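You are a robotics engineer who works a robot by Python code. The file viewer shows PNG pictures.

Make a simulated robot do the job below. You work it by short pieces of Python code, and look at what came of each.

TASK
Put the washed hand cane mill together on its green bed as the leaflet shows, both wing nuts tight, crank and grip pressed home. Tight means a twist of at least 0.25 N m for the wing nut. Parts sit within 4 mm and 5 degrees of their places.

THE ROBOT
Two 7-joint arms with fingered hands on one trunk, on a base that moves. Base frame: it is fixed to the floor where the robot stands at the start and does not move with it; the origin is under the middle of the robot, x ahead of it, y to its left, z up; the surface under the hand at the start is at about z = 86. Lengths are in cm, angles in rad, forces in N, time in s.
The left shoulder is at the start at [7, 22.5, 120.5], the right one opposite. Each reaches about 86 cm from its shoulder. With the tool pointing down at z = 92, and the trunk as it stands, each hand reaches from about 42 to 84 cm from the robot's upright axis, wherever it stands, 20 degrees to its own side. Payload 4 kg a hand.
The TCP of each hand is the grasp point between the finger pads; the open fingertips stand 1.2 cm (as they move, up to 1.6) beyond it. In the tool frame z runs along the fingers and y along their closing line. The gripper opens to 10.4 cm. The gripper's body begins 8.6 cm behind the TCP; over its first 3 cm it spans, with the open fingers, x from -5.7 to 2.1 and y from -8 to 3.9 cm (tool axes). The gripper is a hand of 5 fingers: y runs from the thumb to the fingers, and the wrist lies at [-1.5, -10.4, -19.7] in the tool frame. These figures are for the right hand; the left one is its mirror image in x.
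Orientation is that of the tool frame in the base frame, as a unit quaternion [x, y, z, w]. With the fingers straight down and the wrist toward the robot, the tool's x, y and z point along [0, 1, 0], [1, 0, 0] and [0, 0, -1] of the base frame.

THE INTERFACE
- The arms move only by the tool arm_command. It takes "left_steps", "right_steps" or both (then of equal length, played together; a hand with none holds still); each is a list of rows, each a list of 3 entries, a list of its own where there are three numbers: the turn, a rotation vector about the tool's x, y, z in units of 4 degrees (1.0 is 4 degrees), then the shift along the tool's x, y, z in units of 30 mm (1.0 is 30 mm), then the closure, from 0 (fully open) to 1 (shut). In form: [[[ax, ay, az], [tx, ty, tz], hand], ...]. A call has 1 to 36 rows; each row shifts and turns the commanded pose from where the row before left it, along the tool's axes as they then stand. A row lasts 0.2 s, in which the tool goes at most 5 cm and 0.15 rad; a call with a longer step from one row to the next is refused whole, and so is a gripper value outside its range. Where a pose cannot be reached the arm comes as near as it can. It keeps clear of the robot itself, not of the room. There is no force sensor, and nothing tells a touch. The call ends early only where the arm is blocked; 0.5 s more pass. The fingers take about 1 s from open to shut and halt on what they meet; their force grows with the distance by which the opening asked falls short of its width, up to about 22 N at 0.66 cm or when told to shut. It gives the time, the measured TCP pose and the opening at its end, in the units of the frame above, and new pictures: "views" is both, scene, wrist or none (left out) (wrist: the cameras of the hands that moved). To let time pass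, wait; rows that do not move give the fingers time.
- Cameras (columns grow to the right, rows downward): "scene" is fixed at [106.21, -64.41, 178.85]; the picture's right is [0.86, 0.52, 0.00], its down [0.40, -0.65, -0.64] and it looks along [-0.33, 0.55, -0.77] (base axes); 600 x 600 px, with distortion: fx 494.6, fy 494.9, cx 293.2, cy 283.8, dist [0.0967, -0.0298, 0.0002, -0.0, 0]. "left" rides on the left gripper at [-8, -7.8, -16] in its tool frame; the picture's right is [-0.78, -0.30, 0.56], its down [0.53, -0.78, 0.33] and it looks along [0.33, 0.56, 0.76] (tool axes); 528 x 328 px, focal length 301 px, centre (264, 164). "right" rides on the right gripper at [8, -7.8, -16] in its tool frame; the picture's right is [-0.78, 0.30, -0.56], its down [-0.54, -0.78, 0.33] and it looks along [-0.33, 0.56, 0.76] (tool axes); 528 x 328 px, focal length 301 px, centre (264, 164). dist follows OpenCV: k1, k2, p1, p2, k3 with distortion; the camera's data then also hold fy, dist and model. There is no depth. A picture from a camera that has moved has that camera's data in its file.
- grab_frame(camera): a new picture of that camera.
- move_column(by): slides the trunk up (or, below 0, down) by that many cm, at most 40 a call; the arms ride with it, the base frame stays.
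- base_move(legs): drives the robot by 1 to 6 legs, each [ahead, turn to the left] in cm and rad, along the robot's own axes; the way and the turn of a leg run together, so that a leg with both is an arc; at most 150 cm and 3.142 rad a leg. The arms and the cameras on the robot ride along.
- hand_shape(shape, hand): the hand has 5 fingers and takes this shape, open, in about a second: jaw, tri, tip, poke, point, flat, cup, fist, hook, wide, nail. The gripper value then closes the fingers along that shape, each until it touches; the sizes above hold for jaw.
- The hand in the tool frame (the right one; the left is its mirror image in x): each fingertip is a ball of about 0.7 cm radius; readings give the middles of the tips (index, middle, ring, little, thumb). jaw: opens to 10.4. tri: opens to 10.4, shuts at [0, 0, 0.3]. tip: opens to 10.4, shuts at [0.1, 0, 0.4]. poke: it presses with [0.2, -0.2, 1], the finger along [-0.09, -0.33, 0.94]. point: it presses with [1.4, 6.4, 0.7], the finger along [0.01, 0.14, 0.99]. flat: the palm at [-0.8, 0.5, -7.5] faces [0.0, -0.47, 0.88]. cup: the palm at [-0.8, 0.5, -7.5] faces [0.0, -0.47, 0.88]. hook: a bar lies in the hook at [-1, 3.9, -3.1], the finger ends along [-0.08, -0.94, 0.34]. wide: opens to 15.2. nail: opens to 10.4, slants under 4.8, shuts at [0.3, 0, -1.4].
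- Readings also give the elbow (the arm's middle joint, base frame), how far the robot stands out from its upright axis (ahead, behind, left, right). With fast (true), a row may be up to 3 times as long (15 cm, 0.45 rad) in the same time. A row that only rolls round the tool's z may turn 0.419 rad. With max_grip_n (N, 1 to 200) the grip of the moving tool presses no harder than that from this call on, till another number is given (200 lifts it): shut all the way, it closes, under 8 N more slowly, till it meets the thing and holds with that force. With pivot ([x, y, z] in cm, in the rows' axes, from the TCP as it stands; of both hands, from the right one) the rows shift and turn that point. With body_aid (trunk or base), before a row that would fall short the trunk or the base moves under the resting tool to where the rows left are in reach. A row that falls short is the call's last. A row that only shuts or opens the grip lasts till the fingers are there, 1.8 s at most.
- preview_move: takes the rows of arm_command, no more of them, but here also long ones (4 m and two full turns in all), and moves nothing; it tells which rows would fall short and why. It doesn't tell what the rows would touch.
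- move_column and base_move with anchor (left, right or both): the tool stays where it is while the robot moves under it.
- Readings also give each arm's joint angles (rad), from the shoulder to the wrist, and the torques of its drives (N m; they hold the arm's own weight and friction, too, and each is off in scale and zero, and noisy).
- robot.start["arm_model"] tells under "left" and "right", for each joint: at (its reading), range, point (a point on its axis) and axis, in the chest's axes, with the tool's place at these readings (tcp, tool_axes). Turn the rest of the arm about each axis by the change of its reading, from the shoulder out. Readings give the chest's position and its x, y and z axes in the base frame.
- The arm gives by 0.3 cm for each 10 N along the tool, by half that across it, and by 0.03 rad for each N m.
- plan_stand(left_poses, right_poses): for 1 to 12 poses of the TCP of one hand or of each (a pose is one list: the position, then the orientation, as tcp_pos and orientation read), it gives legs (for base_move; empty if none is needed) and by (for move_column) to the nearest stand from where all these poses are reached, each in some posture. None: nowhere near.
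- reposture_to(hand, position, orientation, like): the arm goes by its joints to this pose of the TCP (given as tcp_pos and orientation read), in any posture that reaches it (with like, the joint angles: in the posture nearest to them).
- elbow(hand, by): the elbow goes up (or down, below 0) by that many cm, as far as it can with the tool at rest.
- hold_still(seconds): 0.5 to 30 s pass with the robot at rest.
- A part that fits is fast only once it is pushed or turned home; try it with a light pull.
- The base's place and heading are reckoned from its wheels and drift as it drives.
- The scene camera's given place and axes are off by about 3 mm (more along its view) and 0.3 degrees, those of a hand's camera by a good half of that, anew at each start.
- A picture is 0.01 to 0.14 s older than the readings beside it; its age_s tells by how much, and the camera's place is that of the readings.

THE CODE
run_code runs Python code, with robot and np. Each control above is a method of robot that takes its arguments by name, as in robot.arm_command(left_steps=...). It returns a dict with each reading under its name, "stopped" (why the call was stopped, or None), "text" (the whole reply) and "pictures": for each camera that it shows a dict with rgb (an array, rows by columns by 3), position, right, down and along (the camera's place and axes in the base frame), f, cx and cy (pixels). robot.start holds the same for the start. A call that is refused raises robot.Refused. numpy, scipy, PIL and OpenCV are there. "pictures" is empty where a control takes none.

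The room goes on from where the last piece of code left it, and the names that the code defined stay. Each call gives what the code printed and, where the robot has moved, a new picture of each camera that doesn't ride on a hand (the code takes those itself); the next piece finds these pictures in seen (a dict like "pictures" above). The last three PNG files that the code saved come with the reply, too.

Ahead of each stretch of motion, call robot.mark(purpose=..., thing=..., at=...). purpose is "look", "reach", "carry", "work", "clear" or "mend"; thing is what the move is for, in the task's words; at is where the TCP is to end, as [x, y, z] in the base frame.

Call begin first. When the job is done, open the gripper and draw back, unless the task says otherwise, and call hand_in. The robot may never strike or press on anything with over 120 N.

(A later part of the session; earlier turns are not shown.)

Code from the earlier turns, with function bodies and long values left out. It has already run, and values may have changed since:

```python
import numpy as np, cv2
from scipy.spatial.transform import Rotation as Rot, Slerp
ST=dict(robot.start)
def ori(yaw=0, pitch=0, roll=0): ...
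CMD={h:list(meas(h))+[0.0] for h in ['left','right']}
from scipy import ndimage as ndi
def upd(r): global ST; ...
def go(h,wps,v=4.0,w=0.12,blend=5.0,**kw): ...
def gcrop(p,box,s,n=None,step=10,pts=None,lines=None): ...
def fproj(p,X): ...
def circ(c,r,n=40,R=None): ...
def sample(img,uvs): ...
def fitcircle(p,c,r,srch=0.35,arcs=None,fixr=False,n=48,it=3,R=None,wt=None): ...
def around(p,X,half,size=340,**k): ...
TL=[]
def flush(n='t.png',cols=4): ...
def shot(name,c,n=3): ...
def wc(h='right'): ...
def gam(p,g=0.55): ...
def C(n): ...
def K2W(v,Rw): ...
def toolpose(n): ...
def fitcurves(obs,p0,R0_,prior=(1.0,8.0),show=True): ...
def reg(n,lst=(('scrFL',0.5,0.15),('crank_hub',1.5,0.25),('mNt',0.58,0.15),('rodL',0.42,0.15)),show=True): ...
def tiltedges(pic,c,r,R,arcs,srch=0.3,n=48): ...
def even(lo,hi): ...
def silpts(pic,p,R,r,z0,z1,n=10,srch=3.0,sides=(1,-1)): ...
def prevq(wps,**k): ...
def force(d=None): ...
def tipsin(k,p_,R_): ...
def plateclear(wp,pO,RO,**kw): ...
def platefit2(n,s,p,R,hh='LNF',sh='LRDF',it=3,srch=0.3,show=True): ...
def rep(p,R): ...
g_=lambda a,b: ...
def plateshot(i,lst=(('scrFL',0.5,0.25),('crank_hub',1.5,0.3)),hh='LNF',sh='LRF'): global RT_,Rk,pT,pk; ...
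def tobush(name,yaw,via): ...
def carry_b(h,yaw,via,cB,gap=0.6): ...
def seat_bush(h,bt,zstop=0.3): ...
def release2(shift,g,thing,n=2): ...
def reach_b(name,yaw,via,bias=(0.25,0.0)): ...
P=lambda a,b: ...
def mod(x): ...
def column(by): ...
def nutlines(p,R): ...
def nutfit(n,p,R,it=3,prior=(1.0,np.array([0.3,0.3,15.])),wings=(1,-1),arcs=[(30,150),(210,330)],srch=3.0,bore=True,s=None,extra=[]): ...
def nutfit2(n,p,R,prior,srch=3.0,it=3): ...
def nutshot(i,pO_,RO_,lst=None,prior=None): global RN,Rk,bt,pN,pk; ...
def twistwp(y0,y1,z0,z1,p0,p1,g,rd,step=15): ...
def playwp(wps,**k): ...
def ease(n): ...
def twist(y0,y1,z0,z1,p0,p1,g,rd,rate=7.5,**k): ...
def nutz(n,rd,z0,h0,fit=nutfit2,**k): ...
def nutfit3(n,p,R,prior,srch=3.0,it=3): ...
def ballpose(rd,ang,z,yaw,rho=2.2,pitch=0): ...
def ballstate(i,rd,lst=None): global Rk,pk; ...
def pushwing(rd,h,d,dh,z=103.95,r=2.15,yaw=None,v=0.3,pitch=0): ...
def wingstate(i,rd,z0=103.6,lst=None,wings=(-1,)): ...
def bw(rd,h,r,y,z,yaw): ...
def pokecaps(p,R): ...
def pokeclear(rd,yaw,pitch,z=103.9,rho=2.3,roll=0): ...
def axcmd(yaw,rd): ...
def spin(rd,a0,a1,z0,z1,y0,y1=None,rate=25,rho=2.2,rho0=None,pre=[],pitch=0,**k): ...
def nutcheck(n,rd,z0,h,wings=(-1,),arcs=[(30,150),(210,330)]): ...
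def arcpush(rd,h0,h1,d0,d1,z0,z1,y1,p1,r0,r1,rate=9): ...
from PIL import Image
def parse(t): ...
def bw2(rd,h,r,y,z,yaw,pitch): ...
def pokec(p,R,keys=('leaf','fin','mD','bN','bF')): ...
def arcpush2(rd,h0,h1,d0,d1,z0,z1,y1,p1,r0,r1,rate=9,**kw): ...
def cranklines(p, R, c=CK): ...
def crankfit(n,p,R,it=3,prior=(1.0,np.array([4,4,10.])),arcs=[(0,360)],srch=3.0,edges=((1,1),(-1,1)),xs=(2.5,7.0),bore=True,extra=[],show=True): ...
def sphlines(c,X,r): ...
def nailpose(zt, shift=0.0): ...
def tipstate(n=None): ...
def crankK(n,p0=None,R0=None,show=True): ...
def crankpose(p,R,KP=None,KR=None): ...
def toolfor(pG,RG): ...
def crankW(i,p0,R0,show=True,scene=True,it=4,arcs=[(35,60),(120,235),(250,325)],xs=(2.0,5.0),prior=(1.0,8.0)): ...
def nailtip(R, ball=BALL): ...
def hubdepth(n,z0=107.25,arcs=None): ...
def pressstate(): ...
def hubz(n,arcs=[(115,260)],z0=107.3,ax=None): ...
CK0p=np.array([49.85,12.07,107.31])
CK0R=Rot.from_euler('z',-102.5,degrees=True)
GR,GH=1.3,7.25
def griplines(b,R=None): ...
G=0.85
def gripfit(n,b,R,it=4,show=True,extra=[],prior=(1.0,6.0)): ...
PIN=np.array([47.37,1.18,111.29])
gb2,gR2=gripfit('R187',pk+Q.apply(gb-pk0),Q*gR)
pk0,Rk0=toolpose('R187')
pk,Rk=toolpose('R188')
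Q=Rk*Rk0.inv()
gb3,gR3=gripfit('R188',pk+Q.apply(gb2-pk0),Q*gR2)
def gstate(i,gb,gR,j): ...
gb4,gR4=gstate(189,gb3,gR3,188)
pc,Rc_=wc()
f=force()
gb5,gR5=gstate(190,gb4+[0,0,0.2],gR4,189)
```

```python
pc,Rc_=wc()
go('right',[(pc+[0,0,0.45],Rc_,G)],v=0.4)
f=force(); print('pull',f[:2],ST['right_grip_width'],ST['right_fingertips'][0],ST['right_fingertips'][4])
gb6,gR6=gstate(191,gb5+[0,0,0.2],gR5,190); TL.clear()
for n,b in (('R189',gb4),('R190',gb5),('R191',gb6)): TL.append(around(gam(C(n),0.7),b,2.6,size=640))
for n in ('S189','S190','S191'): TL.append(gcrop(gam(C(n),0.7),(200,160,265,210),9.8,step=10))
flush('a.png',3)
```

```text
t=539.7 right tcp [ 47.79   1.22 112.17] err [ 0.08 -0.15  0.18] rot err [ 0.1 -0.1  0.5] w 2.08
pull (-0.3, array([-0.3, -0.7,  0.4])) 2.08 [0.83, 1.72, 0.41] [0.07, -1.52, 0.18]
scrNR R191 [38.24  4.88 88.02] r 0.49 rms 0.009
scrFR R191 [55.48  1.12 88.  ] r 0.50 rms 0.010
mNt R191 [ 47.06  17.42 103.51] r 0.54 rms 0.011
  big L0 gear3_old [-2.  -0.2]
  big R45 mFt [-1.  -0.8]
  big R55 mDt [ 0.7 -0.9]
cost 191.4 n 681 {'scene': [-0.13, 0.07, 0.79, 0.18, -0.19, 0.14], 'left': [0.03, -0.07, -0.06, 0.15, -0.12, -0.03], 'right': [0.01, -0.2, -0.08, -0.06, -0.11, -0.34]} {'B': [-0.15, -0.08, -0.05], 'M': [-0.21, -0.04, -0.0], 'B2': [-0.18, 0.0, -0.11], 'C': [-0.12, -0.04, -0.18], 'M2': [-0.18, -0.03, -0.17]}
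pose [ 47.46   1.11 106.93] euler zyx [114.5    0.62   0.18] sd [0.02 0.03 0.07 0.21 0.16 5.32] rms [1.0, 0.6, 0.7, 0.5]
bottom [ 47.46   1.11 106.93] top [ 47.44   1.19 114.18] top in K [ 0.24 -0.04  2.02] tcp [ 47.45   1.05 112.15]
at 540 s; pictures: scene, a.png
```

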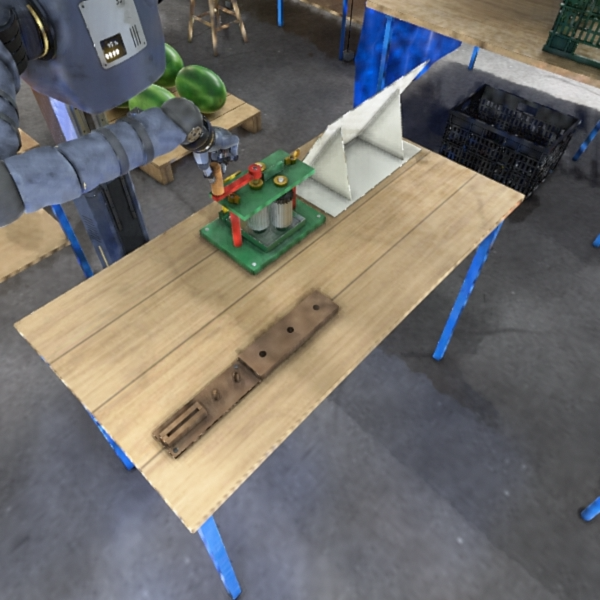

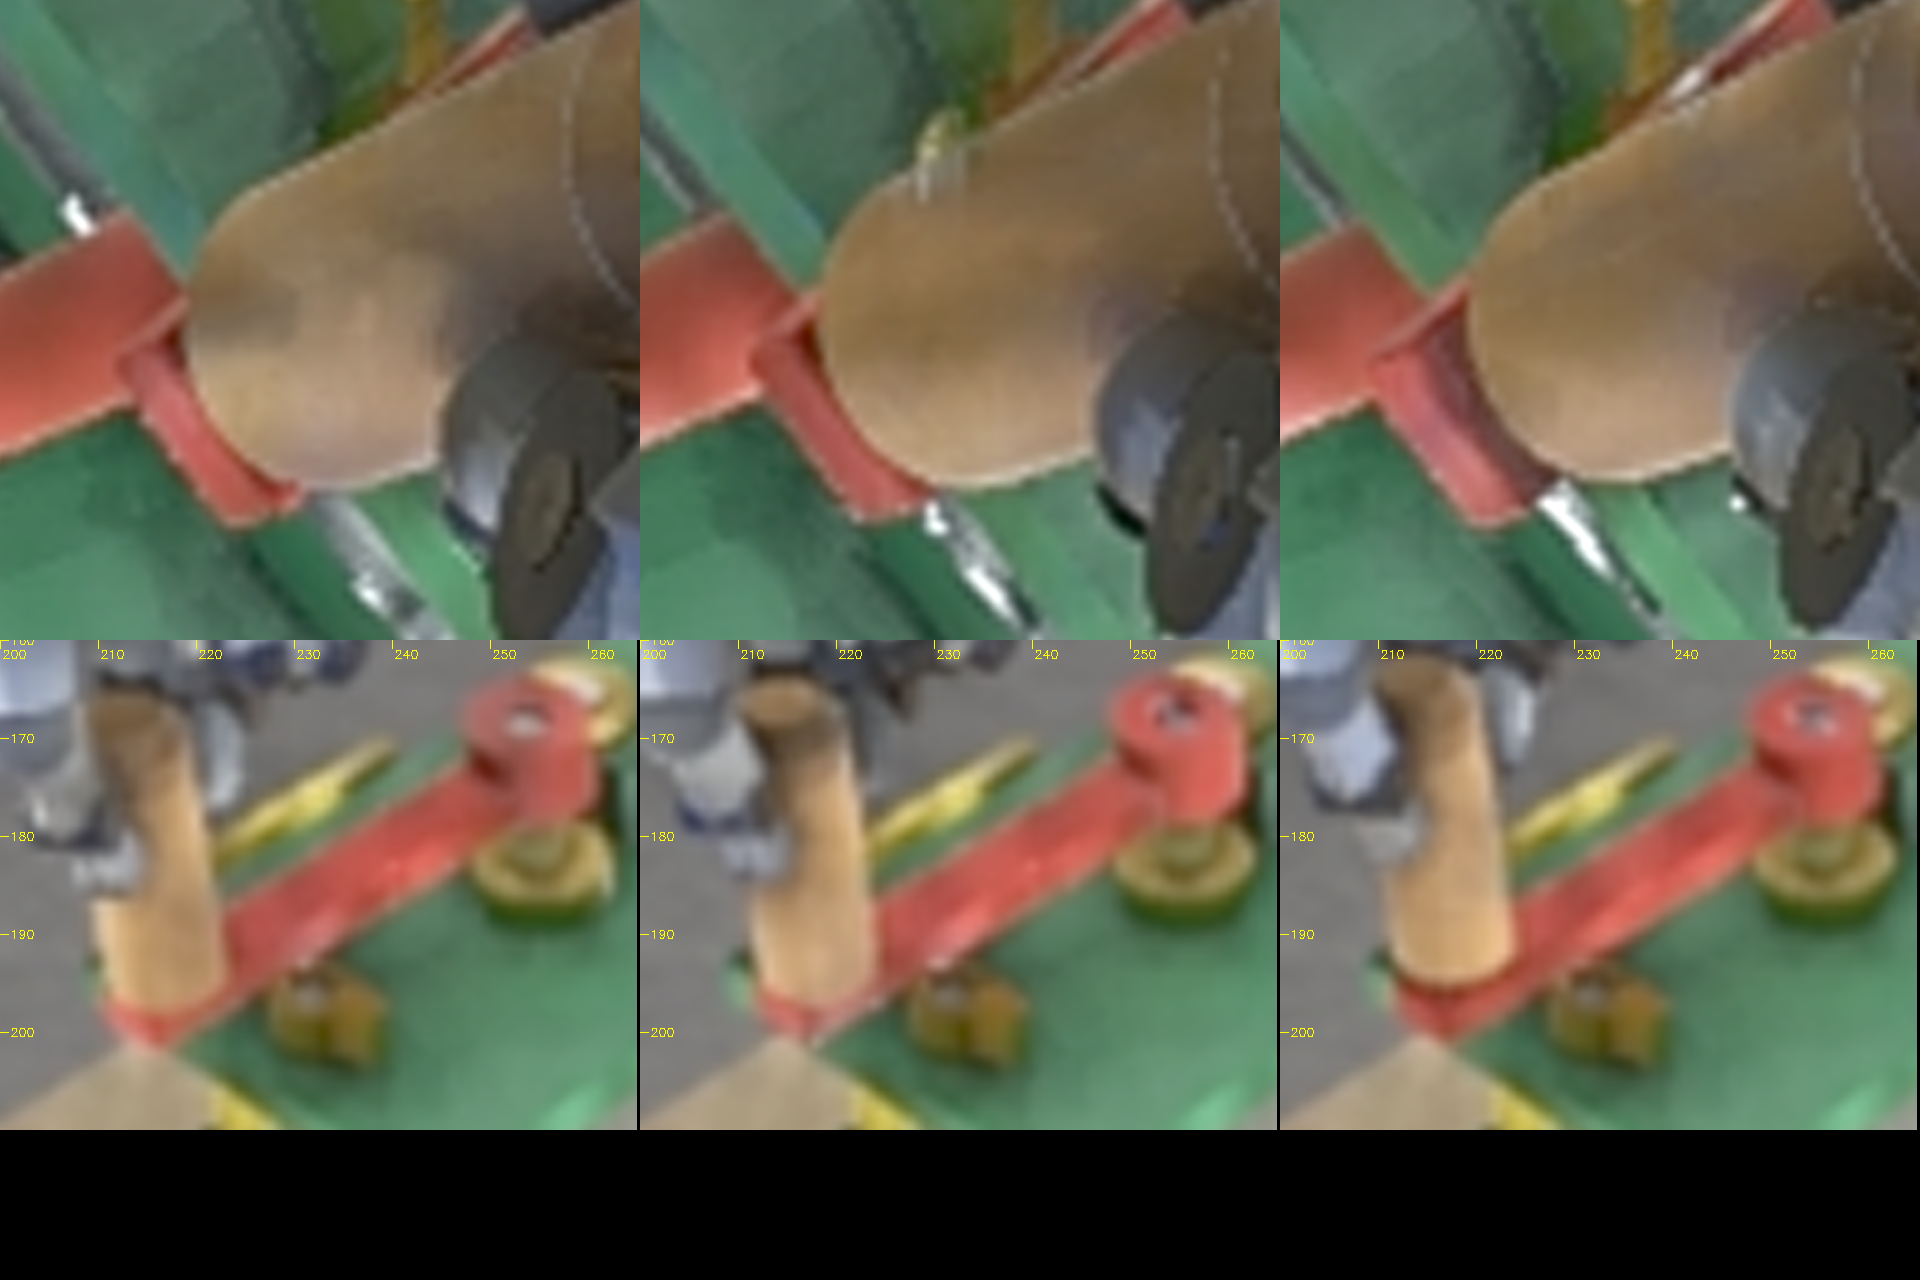

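```python
pc,Rc_=wc()
robot.mark(purpose='work',thing='wooden grip',at=[float(x) for x in pc-[0,0,0.75]])
go('right',[(pc+[-0.02,0,-0.8],Rc_,G)],v=0.5); print(force()[:2])
pc,Rc_=wc(); RP=ori(96,16); TOP=np.array([47.45,1.15,113.5]); err=np.array([-0.1,-0.28,0.2])
pP=TOP+[0,0.05,0]-nailtip(RP,ball=[0.22,-0.05,0.27])-err-[0,0,0.25]; print(pP)
wps=[(pc+[0,0,3.4],Rc_,0.62,1.6),(pP+[0,0,2.2],RP,0.62,1.6)]
print(prevq(wps+[(pP-[0,0,2.5],RP,0.62)]))
robot.mark(purpose='clear',thing='wooden grip',at=[float(x) for x in wps[-1][0]])
playwp([(pc,Rc_,0.74),(pc,Rc_,0.62),(pc+[0,0,0.1],Rc_,0.62)],quiet=True)
go('right',wps,v=1.6,blend=0.8)
r=robot.hand_shape(shape='poke',hand='right'); upd(r); CMD['right'][2]=0.0
r=robot.hold_still(seconds=0.5); upd(r); print(ST['right_fingertips'][0],ST['right_joint angles'])
shot('R192','right'); shot('S192','scene')
Image.fromarray(gcrop(gam(C('R192'),0.8),(0,0,528,328),3,step=50,lines=cranklines(CK0p,CK0R)+griplines(TOP-[0,0,GH]))).save('b.png')
```

```text
t=540.4 right tcp [ 47.66   1.12 111.47] err [-0.03 -0.25  0.28] rot err [ 0.1 -0.1  0.5] w 2.10
(-1.1, array([-0.5,  0.8, -2.1]))
[ 47.77139073   1.1912946  114.31342207]
ok
t=543.8 right tcp [ 47.97   1.01 116.67] err [ 0.01 -0.31  0.16] rot err [0.1 0.1 0.4] w 3.75
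[0.15, 0.13, 0.34] [1.281, 0.93, -1.48, 2.222, 1.836, -0.737, -0.627]
at 546 s; pictures: scene, b.png
```

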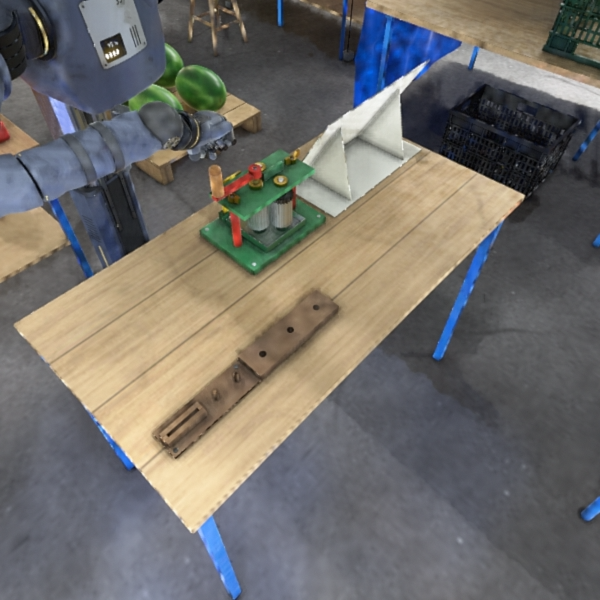

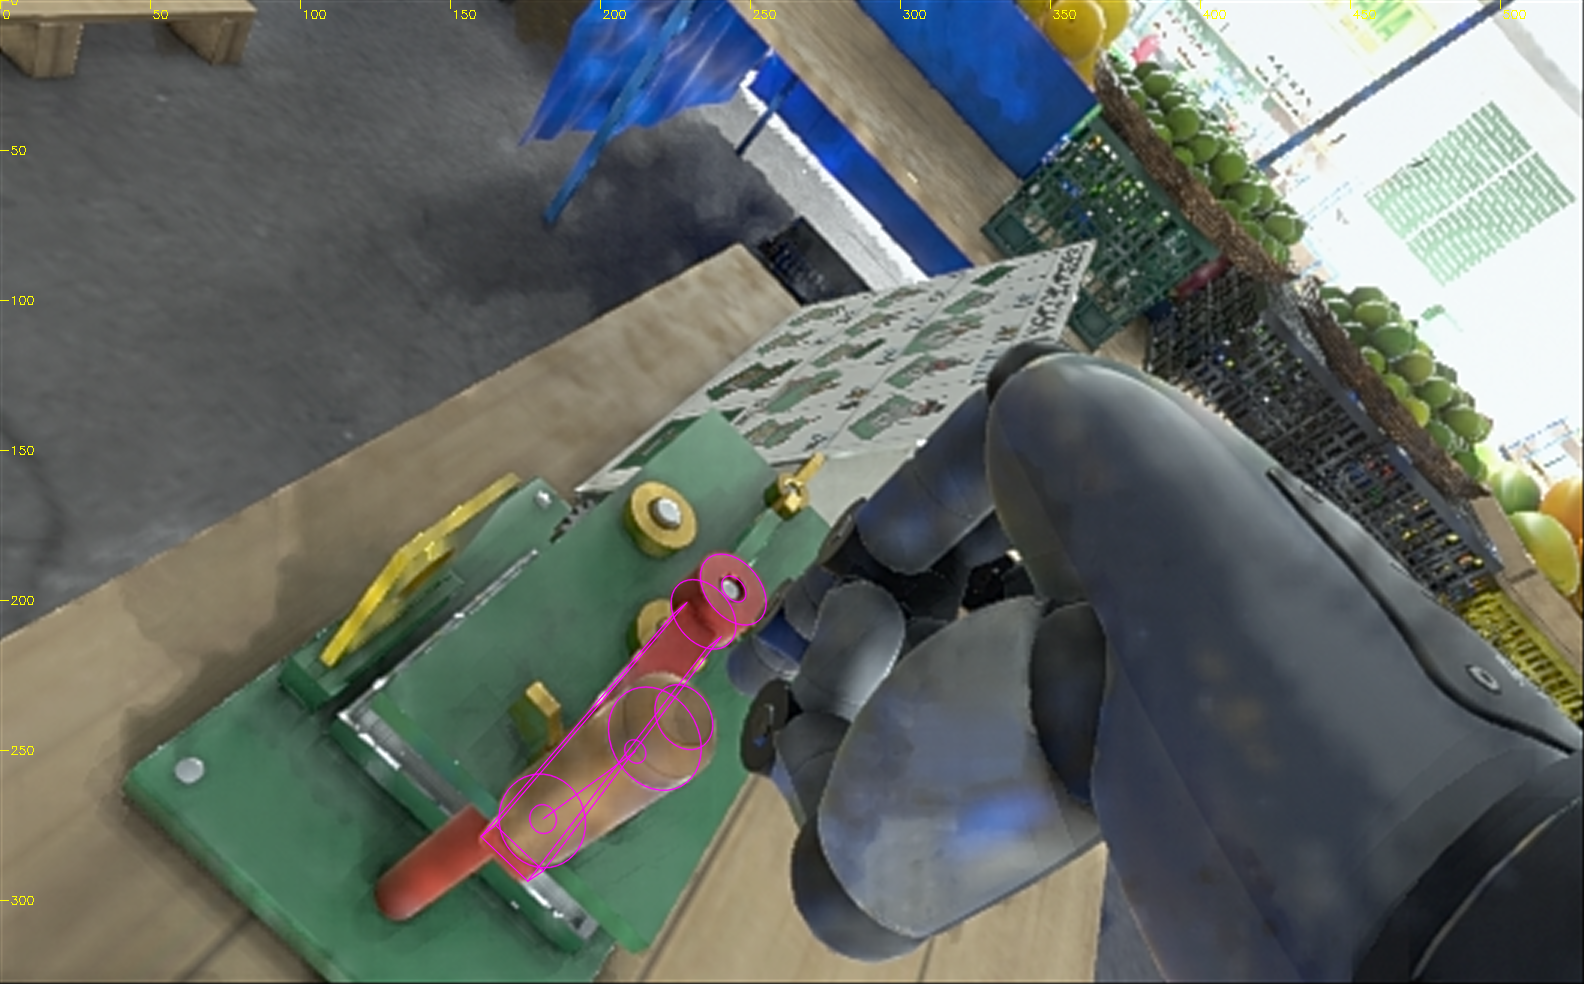

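```python
def gripfit2(n,b,R,it=4,show=True,top=True,zmax=5.0):
    for k in range(it):
        sr=3 if k==0 else 1.5; sc=0.2 if k==0 else 0.1
        cam=C(n); d=R.inv().apply(cam['position']-b); a0=np.degrees(np.arctan2(d[1],d[0]))
        obs=[(circ([0,0,0],1.3,80),n,tiltedges(n,b,1.3,R,[(a0-75,a0+75)],srch=sc,n=48),0.5),(1.3,n,silpts(n,b,R,1.3,0.4,zmax,srch=sr),0.5)]
        if top: obs.append((circ([0,0,GH],0.8,60),n,tiltedges(n,b+R.apply([0,0,GH]),0.8,R,[(0,360)],srch=sc,n=30),0.4))
        b,R=fitcurves(obs,b,R,prior=(1.0,3.0),show=show and k==it-1)
    return b,R
TL.clear(); reg('R192',lst=(('scrNR',0.5,0.25),('scrNL',0.5,0.25),('mNt',0.58,0.2)),show=False)
gb7,gR7=gripfit2('R192',TOP-[0,0,GH],Rot.identity()); hubdepth('R192'); TL.clear()
TL.append(around(gam(C('R192'),0.7),gb7+[0,0,3.5],4.5,size=640,lines=griplines(gb7,gR7)))
TL.append(around(gam(C('R192'),0.7),gb7,2.6,size=640))
TL.append(gcrop(gam(C('S192'),0.7),(200,155,265,210),9.8,step=10)); flush('a.png',3)
pk,Rk=toolpose('R192'); err=pk-wc()[0]; TOP=gb7+gR7.apply([0,0,GH]); print('top',TOP.round(2),'err',err.round(2))
```

```text
scrNR R192 [38.22  5.   88.02] r 0.49 rms 0.007
scrNL R192 [43.33 28.5  88.05] r 0.47 rms 0.015
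mNt R192 [ 47.14  17.61 103.51] r 0.57 rms 0.011
  big L0 gear3_old [-2.  -0.2]
  big R45 mFt [-1.  -0.8]
  big R55 mDt [ 0.7 -0.9]
cost 192.4 n 687 {'scene': [-0.13, 0.06, 0.78, 0.18, -0.19, 0.14], 'left': [0.03, -0.08, -0.07, 0.14, -0.12, -0.03], 'right': [0.02, -0.21, -0.09, -0.05, -0.1, -0.34]} {'B': [-0.15, -0.08, -0.04], 'M': [-0.21, -0.04, 0.0], 'B2': [-0.18, 0.0, -0.11], 'C': [-0.12, -0.04, -0.18], 'M2': [-0.18, -0.03, -0.17]}
pose [ 47.4    1.06 106.42] euler zyx [-1.88  0.18  0.18] sd [0.02 0.04 0.08 0.24 0.16 2.9 ] rms [0.7, 0.4, 0.6]
R192 hub [ 49.89  12.06 107.25] r 1.53 shaft [ 49.81  12.02 107.13] r 0.38 hub top over shaft top 0.19 (miss 0.06)
top [ 47.42   1.04 113.67] err [-0.1  -0.26  0.27]
at 546 s; pictures: a.png
```

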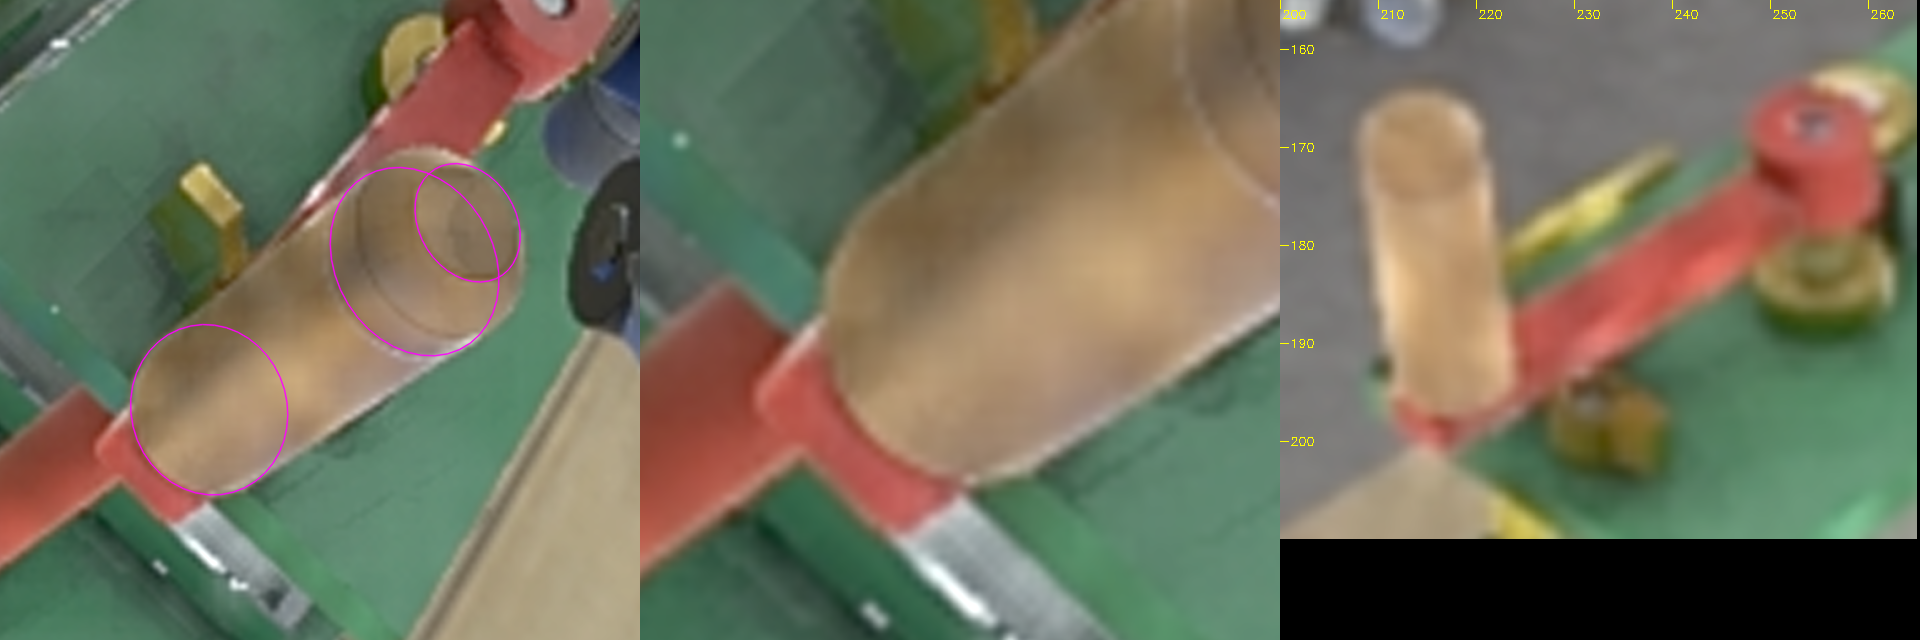

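```python
HUB=TOP.copy(); fw=np.array([-0.1,0.995,0])
pP=TOP+fw*0.05+[0,0,0.75]-RP.apply([0.2,0.05,0.3])-err; print(pP)
robot.mark(purpose='work',thing='wooden grip',at=[float(x) for x in pP-[0,0,0.3]])
go('right',[(pP+[0,0,0.4],RP,0.0,1.0),(pP-[0,0,1.45]+fw*0.2,RP,0.0,0.45)],v=1.0,blend=0.2,max_grip_n=200); pressstate()
shot('R193','right',n=2); shot('S193','scene',n=2); TL.clear()
TL.append(around(gam(C('R193'),0.7),gb7+[0,0,4],5,size=640,lines=griplines(gb7,gR7)))
TL.append(around(gam(C('R193'),0.7),gb7,2.6,size=640))
TL.append(gcrop(gam(C('S193'),0.7),(200,155,265,210),9.8,step=10)); flush('a.png',3)
```

```text
[ 47.72923215   1.2424414  114.42211084]
t=547.8 right tcp [ 47.81   1.38 114.43] err [-0.09 -0.19  1.46] rot err [ 0.7 -0.1  0.5] w 0.05
  nail rel hub [-0.03  0.22 -0.44] tip [ 0.27 -0.31  0.13] F -25.1 [  0.8   1.5 -26.5]
at 548 s; pictures: scene, a.png
```

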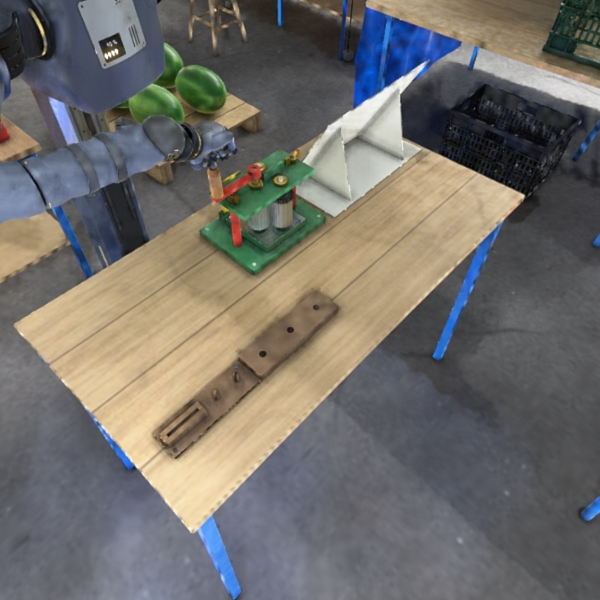

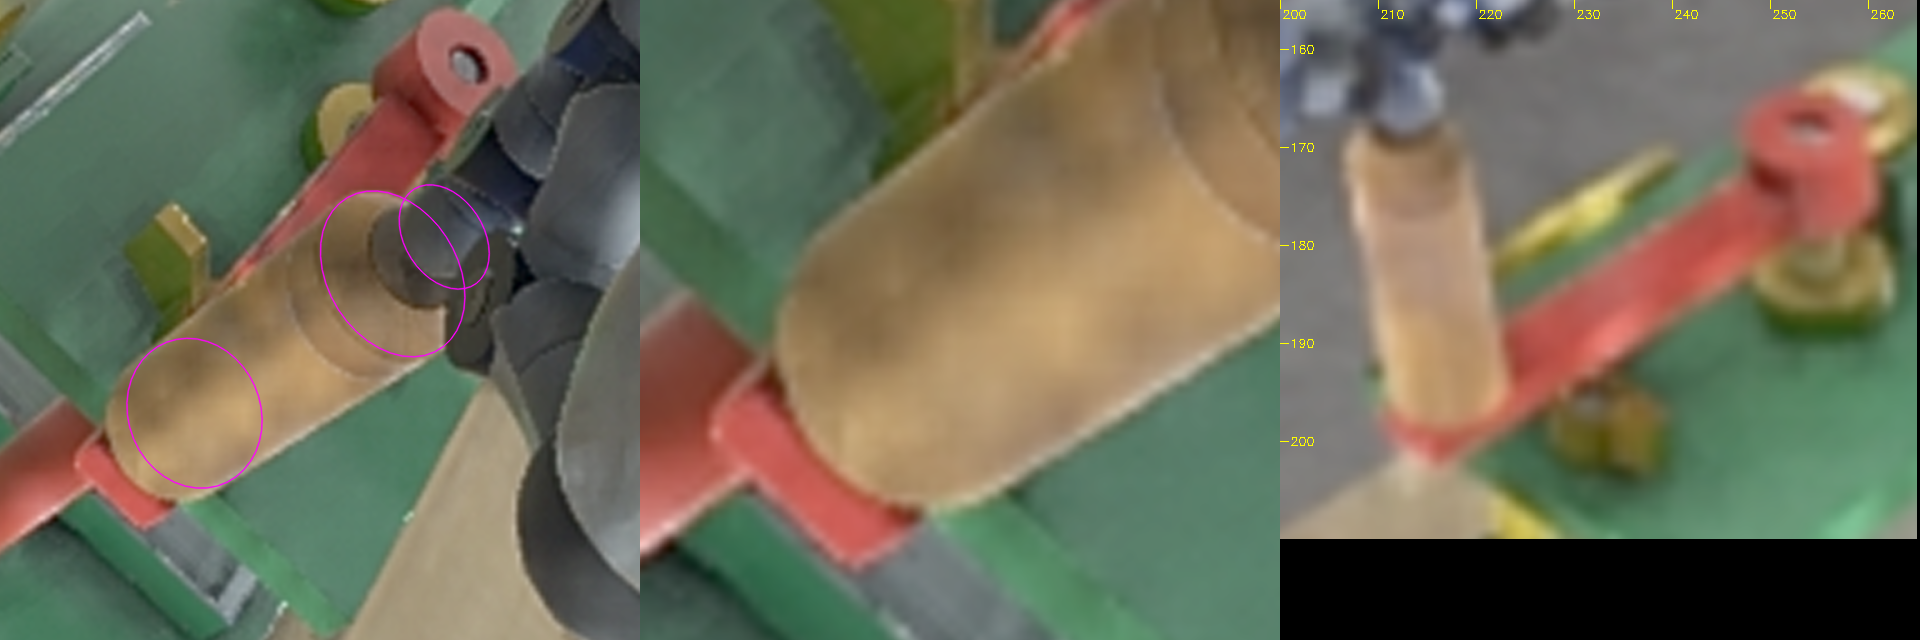

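```python
go('right',[(pP-[0,0,2.15]+fw*0.1,RP,0.0)],v=0.45); pressstate()
shot('R194','right',n=2); shot('S194','scene',n=2); TL.clear()
robot.mark(purpose='clear',thing='wooden grip',at=[float(x) for x in pP+[0,0,2.2]])
go('right',[(pP+[0,0,0.0],RP,0.0,0.9),(pP+[0,0,2.2],RP,0.0,1.5)],v=1.5,blend=0.3)
shot('R195','right'); shot('S195','scene')
reg('R195',lst=(('scrNR',0.5,0.25),('scrNL',0.5,0.25),('mNt',0.58,0.2)),show=False)
gb8,gR8=gripfit2('R195',gb7,gR7); hubdepth('R195'); TL.clear()
TL.append(around(gam(C('R194'),0.7),gb7+[0,0,4],5,size=640))
TL.append(around(gam(C('R192'),0.7),gb7,2.6,size=640)); TL.append(around(gam(C('R195'),0.7),gb7,2.6,size=640))
for n in ('S194','S192','S195'): TL.append(gcrop(gam(C(n),0.7),(200,155,265,210),9.8,step=10))
flush('a.png',3)
```

```text
t=548.7 right tcp [ 47.82   1.21 114.28] err [-0.09 -0.26  2.01] rot err [ 1.1 -0.2  0.4] w 0.05
  nail rel hub [-0.02  0.06 -0.59] tip [ 0.27 -0.31  0.13] F -35.9 [  2.9   3.5 -39.2]
t=550.2 right tcp [ 47.98   1.06 116.94] err [ 0.06 -0.31  0.32] rot err [0.1 0.  0.4] w 0.05
scrNR R195 [38.19  4.81 88.03] r 0.49 rms 0.008
scrNL R195 [43.29 28.21 88.07] r 0.48 rms 0.021
mNt R195 [ 47.04  17.35 103.52] r 0.57 rms 0.011
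  big L0 gear3_old [-2.  -0.2]
  big R45 mFt [-1.  -0.8]
  big R55 mDt [ 0.7 -0.9]
cost 194.2 n 693 {'scene': [-0.13, 0.07, 0.78, 0.18, -0.19, 0.14], 'left': [0.03, -0.07, -0.07, 0.14, -0.12, -0.03], 'right': [0.01, -0.2, -0.08, -0.06, -0.11, -0.35]} {'B': [-0.14, -0.08, -0.04], 'M': [-0.21, -0.04, 0.0], 'B2': [-0.18, 0.0, -0.11], 'C': [-0.12, -0.04, -0.18], 'M2': [-0.18, -0.03, -0.17]}
pose [ 47.26   1.23 106.42] euler zyx [-1.99  0.06  0.46] sd [0.02 0.04 0.08 0.23 0.16 2.93] rms [0.4, 0.6, 0.7]
R195 hub [ 49.86  12.19 107.25] r 1.51 shaft [ 49.81  12.13 107.13] r 0.37 hub top over shaft top 0.19 (miss 0.02)
at 550 s; pictures: scene, a.png
```

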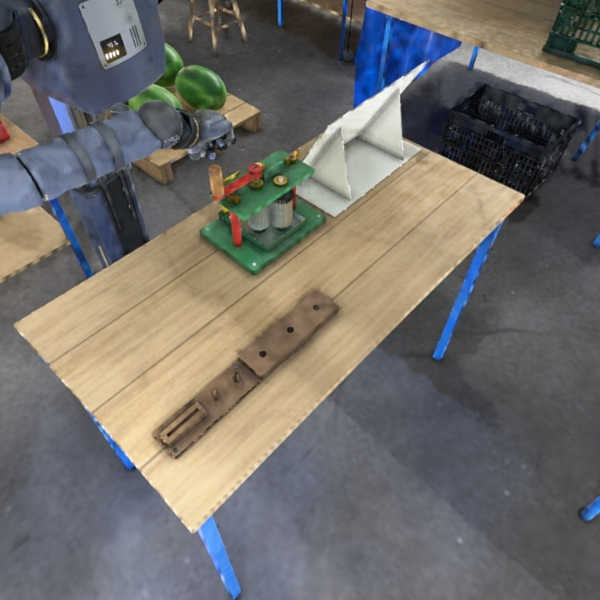

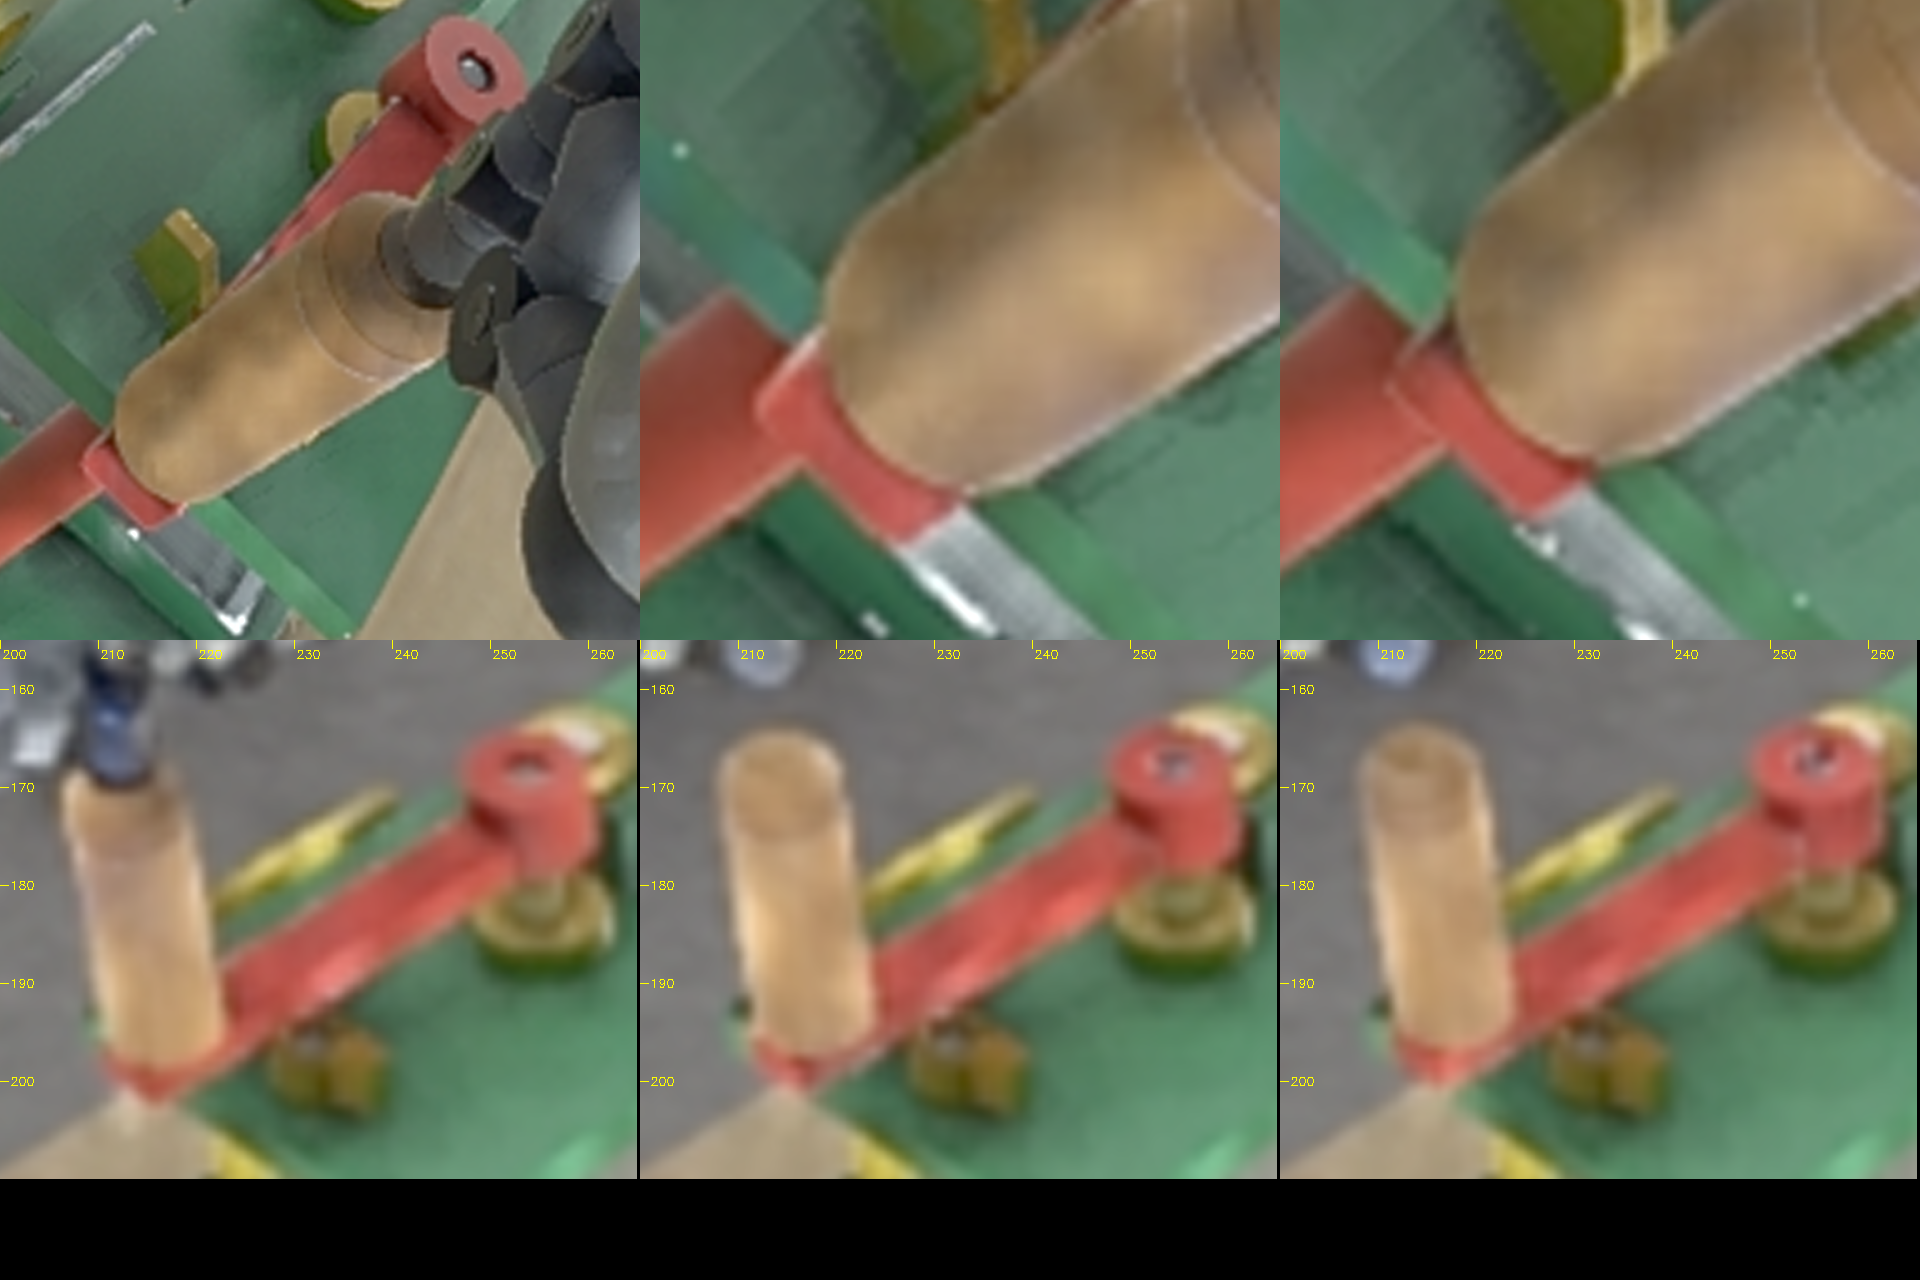

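```python
pk,Rk=toolpose('R195'); err=pk-wc()[0]; print(err.round(2))
robot.mark(purpose='reach',thing='wooden grip',at=[float(x) for x in gb8+[0,0,5.6]])
r=robot.hand_shape(shape='tri',hand='right'); upd(r); CMD['right'][2]=0.0
RW=ori(100,1.5); err=np.array([-0.14,-0.22,0.25]); ax=gb8+gR8.apply([0,0,5.5])
pg=np.r_[ax[:2]-K2W(np.array([-0.02,-0.03,0]),RW)[:2],gb8[2]+5.55]-err
wps=[(pg+[0,0,3.0],RW,0.45,1.5),(pg,RW,0.64,1.0)]; print(prevq(wps))
go('right',wps,v=1.5,blend=1,max_grip_n=200)
shot('R196','right',n=2); c=C('R196')
ct,rt,_,_=fitcircle(c,gb8+gR8.apply([0,0,GH]),0.8,srch=0.3); pk,Rk=toolpose('R196'); print('top in K',Rk.inv().apply(ct-pk).round(2),'r',rt,ST['right_fingertips'])
Image.fromarray(gcrop(c,(170,140,370,328),5,step=20,lines=griplines(ct-[0,0,GH]))).save('b.png')
```

```text
[-0.15 -0.25  0.27]
ok
t=552.9 right tcp [ 47.62   1.17 112.  ] err [ 0.06 -0.38  0.28] rot err [-0.1 -0.   0.5] w 3.79
top in K [ 0.03 -0.01  1.78] r 0.7897184182296386 [[0.78, 2.58, 0.41], [-0.9, 2.53, 0.41], [-2.48, -0.75, -5.62], [-3.65, -0.81, -6.12], [-0.09, -2.42, 0.29]]
at 553 s; pictures: scene, b.png
```

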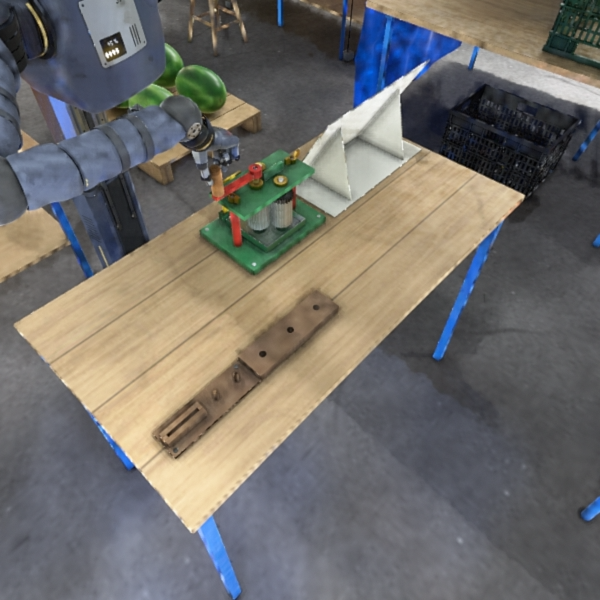

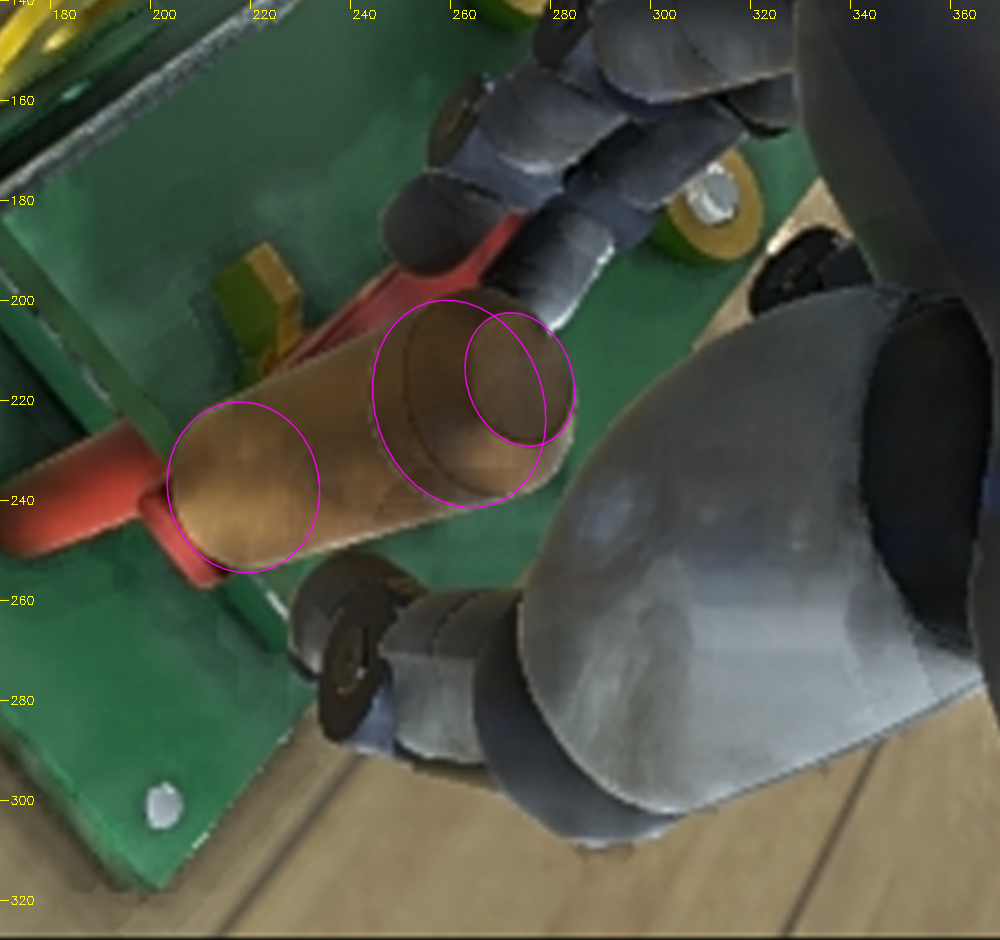

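```python
pc,Rc_=wc(); pc=pc+[0.03,0,0]
playwp([(pc,Rc_,g_) for g_ in (0.72,0.8,G,G,G)],max_grip_n=200); print(force()[:2]); even(1.8,2.6)
shot('R197','right',n=2); shot('S197','scene',n=2)
robot.mark(purpose='work',thing='wooden grip',at=[float(x) for x in pc+[0,0,0.6]])
go('right',[(pc+[0,0.05,0.6],Rc_,G)],v=0.35); print('pull',force())
shot('R198','right',n=2); shot('S198','scene',n=2); TL.clear()
for n in ('R197','R198'): TL.append(around(gam(C(n),0.7),gb8,2.6,size=640))
for n in ('S197','S198'): TL.append(gcrop(gam(C(n),0.7),(200,155,265,210),9.8,step=10))
flush('a.png',2)
```

```text
t=554.6 right tcp [ 47.62   1.17 112.01] err [ 0.03 -0.38  0.29] rot err [-0.1 -0.   0.5] w 2.15
(-0.5, array([ 0.3,  1.4, -2.1]))
even True 2.15 [[0.97, 1.73, 0.34], [-0.88, 1.69, 0.27], [0.02, -1.63, 0.24]]
t=555.5 right tcp [ 47.6    1.31 112.64] err [ 0.01 -0.29  0.32] rot err [-0.1 -0.   0.5] w 2.16
pull (0.8, array([0. , 0.6, 0.2]), array([-0.06,  0.42, -0.01, -0.15,  0.07,  0.16, -0.  ]))
at 555 s; pictures: scene, a.png
```

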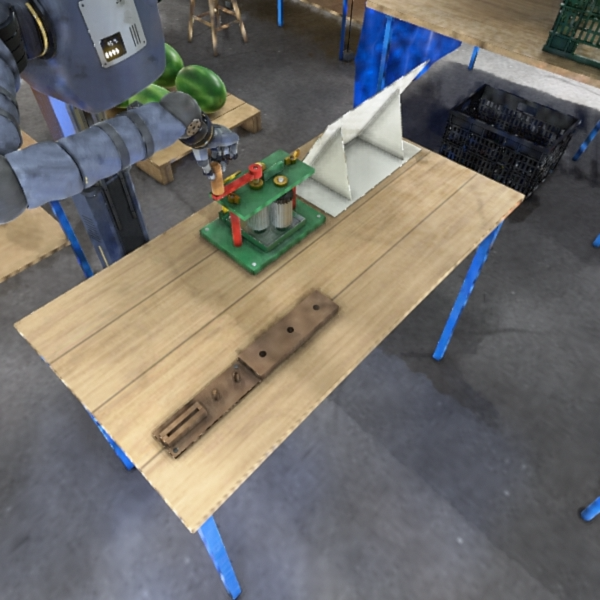

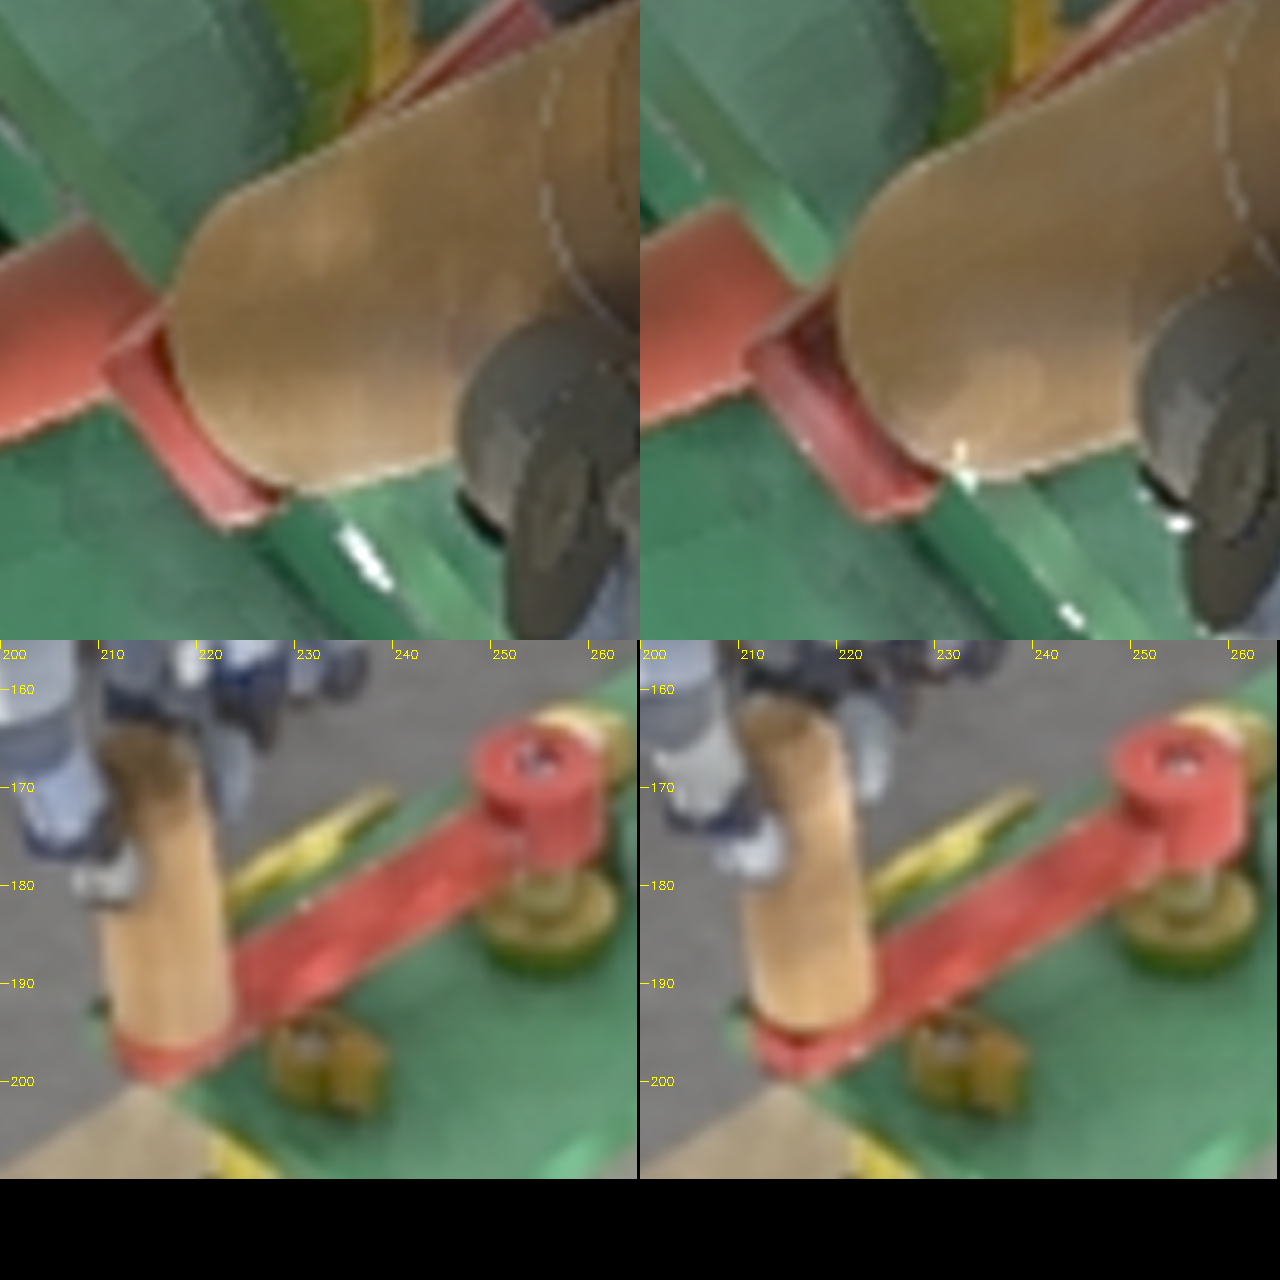

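```python
def gap(n,b=None,show=True):
    """grip's bottom over the bottom edge of the arm's end, from the picture (cm along z), with E and r held fixed"""
    c=C(n); pk,Rk=toolpose(n); b=gb8 if b is None else b
    e=np.array([np.cos(np.radians(-103)),np.sin(np.radians(-103)),0]); s=np.array([-e[1],e[0],0])
    zs=np.linspace(-2.2,1.8,161); prof=0
    for o in (-0.25,0,0.25):
        X=np.r_[b[:2],106.3]+e*1.15+s*o+np.c_[0*zs,0*zs,zs]; col=sample(c['rgb'],fproj(c,X)[None])[0].astype(float); prof=prof+(col[:,0]-col[:,1])/(col[:,0]+col[:,1])
    g=ndi.gaussian_filter1d(prof/3,2.5,order=1); j0=int(np.argmax(g[:90])); j1=j0+15+int(np.argmin(g[j0+15:]))
    if show: print(n,'edges z %.2f %.2f  span %.2f'%(106.3+zs[j0],106.3+zs[j1],zs[j1]-zs[j0]))
    return prof/3
import matplotlib
```

```text
Traceback (most recent call last):
  File "code356", line 11, in <module>
    import matplotlib
ModuleNotFoundError: No module named 'matplotlib'
at 555 s; pictures: none, as the robot has not moved
```

```python
TL.clear()
for n in ['R188','R189','R190','R191','R192','R193','R194','R195','R196','R197','R198']:
    gap(n); im=around(gam(C(n),0.8),np.array([47.1,0.1,106.0]),1.5,size=320); cv2.putText(im,n,(4,16),0,0.55,(255,255,0),1); TL.append(im)
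flush('a.png',6)
```

```text
R188 edges z 104.50 105.70  span 1.20
R189 edges z 104.33 105.52  span 1.20
R190 edges z 104.97 106.20  span 1.23
R191 edges z 104.62 106.55  span 1.93
R192 edges z 104.80 105.95  span 1.15
R193 edges z 104.40 105.27  span 0.88
R194 edges z 104.50 105.40  span 0.90
R195 edges z 105.02 106.15  span 1.13
R196 edges z 104.72 105.90  span 1.18
R197 edges z 104.80 105.95  span 1.15
R198 edges z 105.00 106.60  span 1.60
at 555 s; pictures: a.png
```

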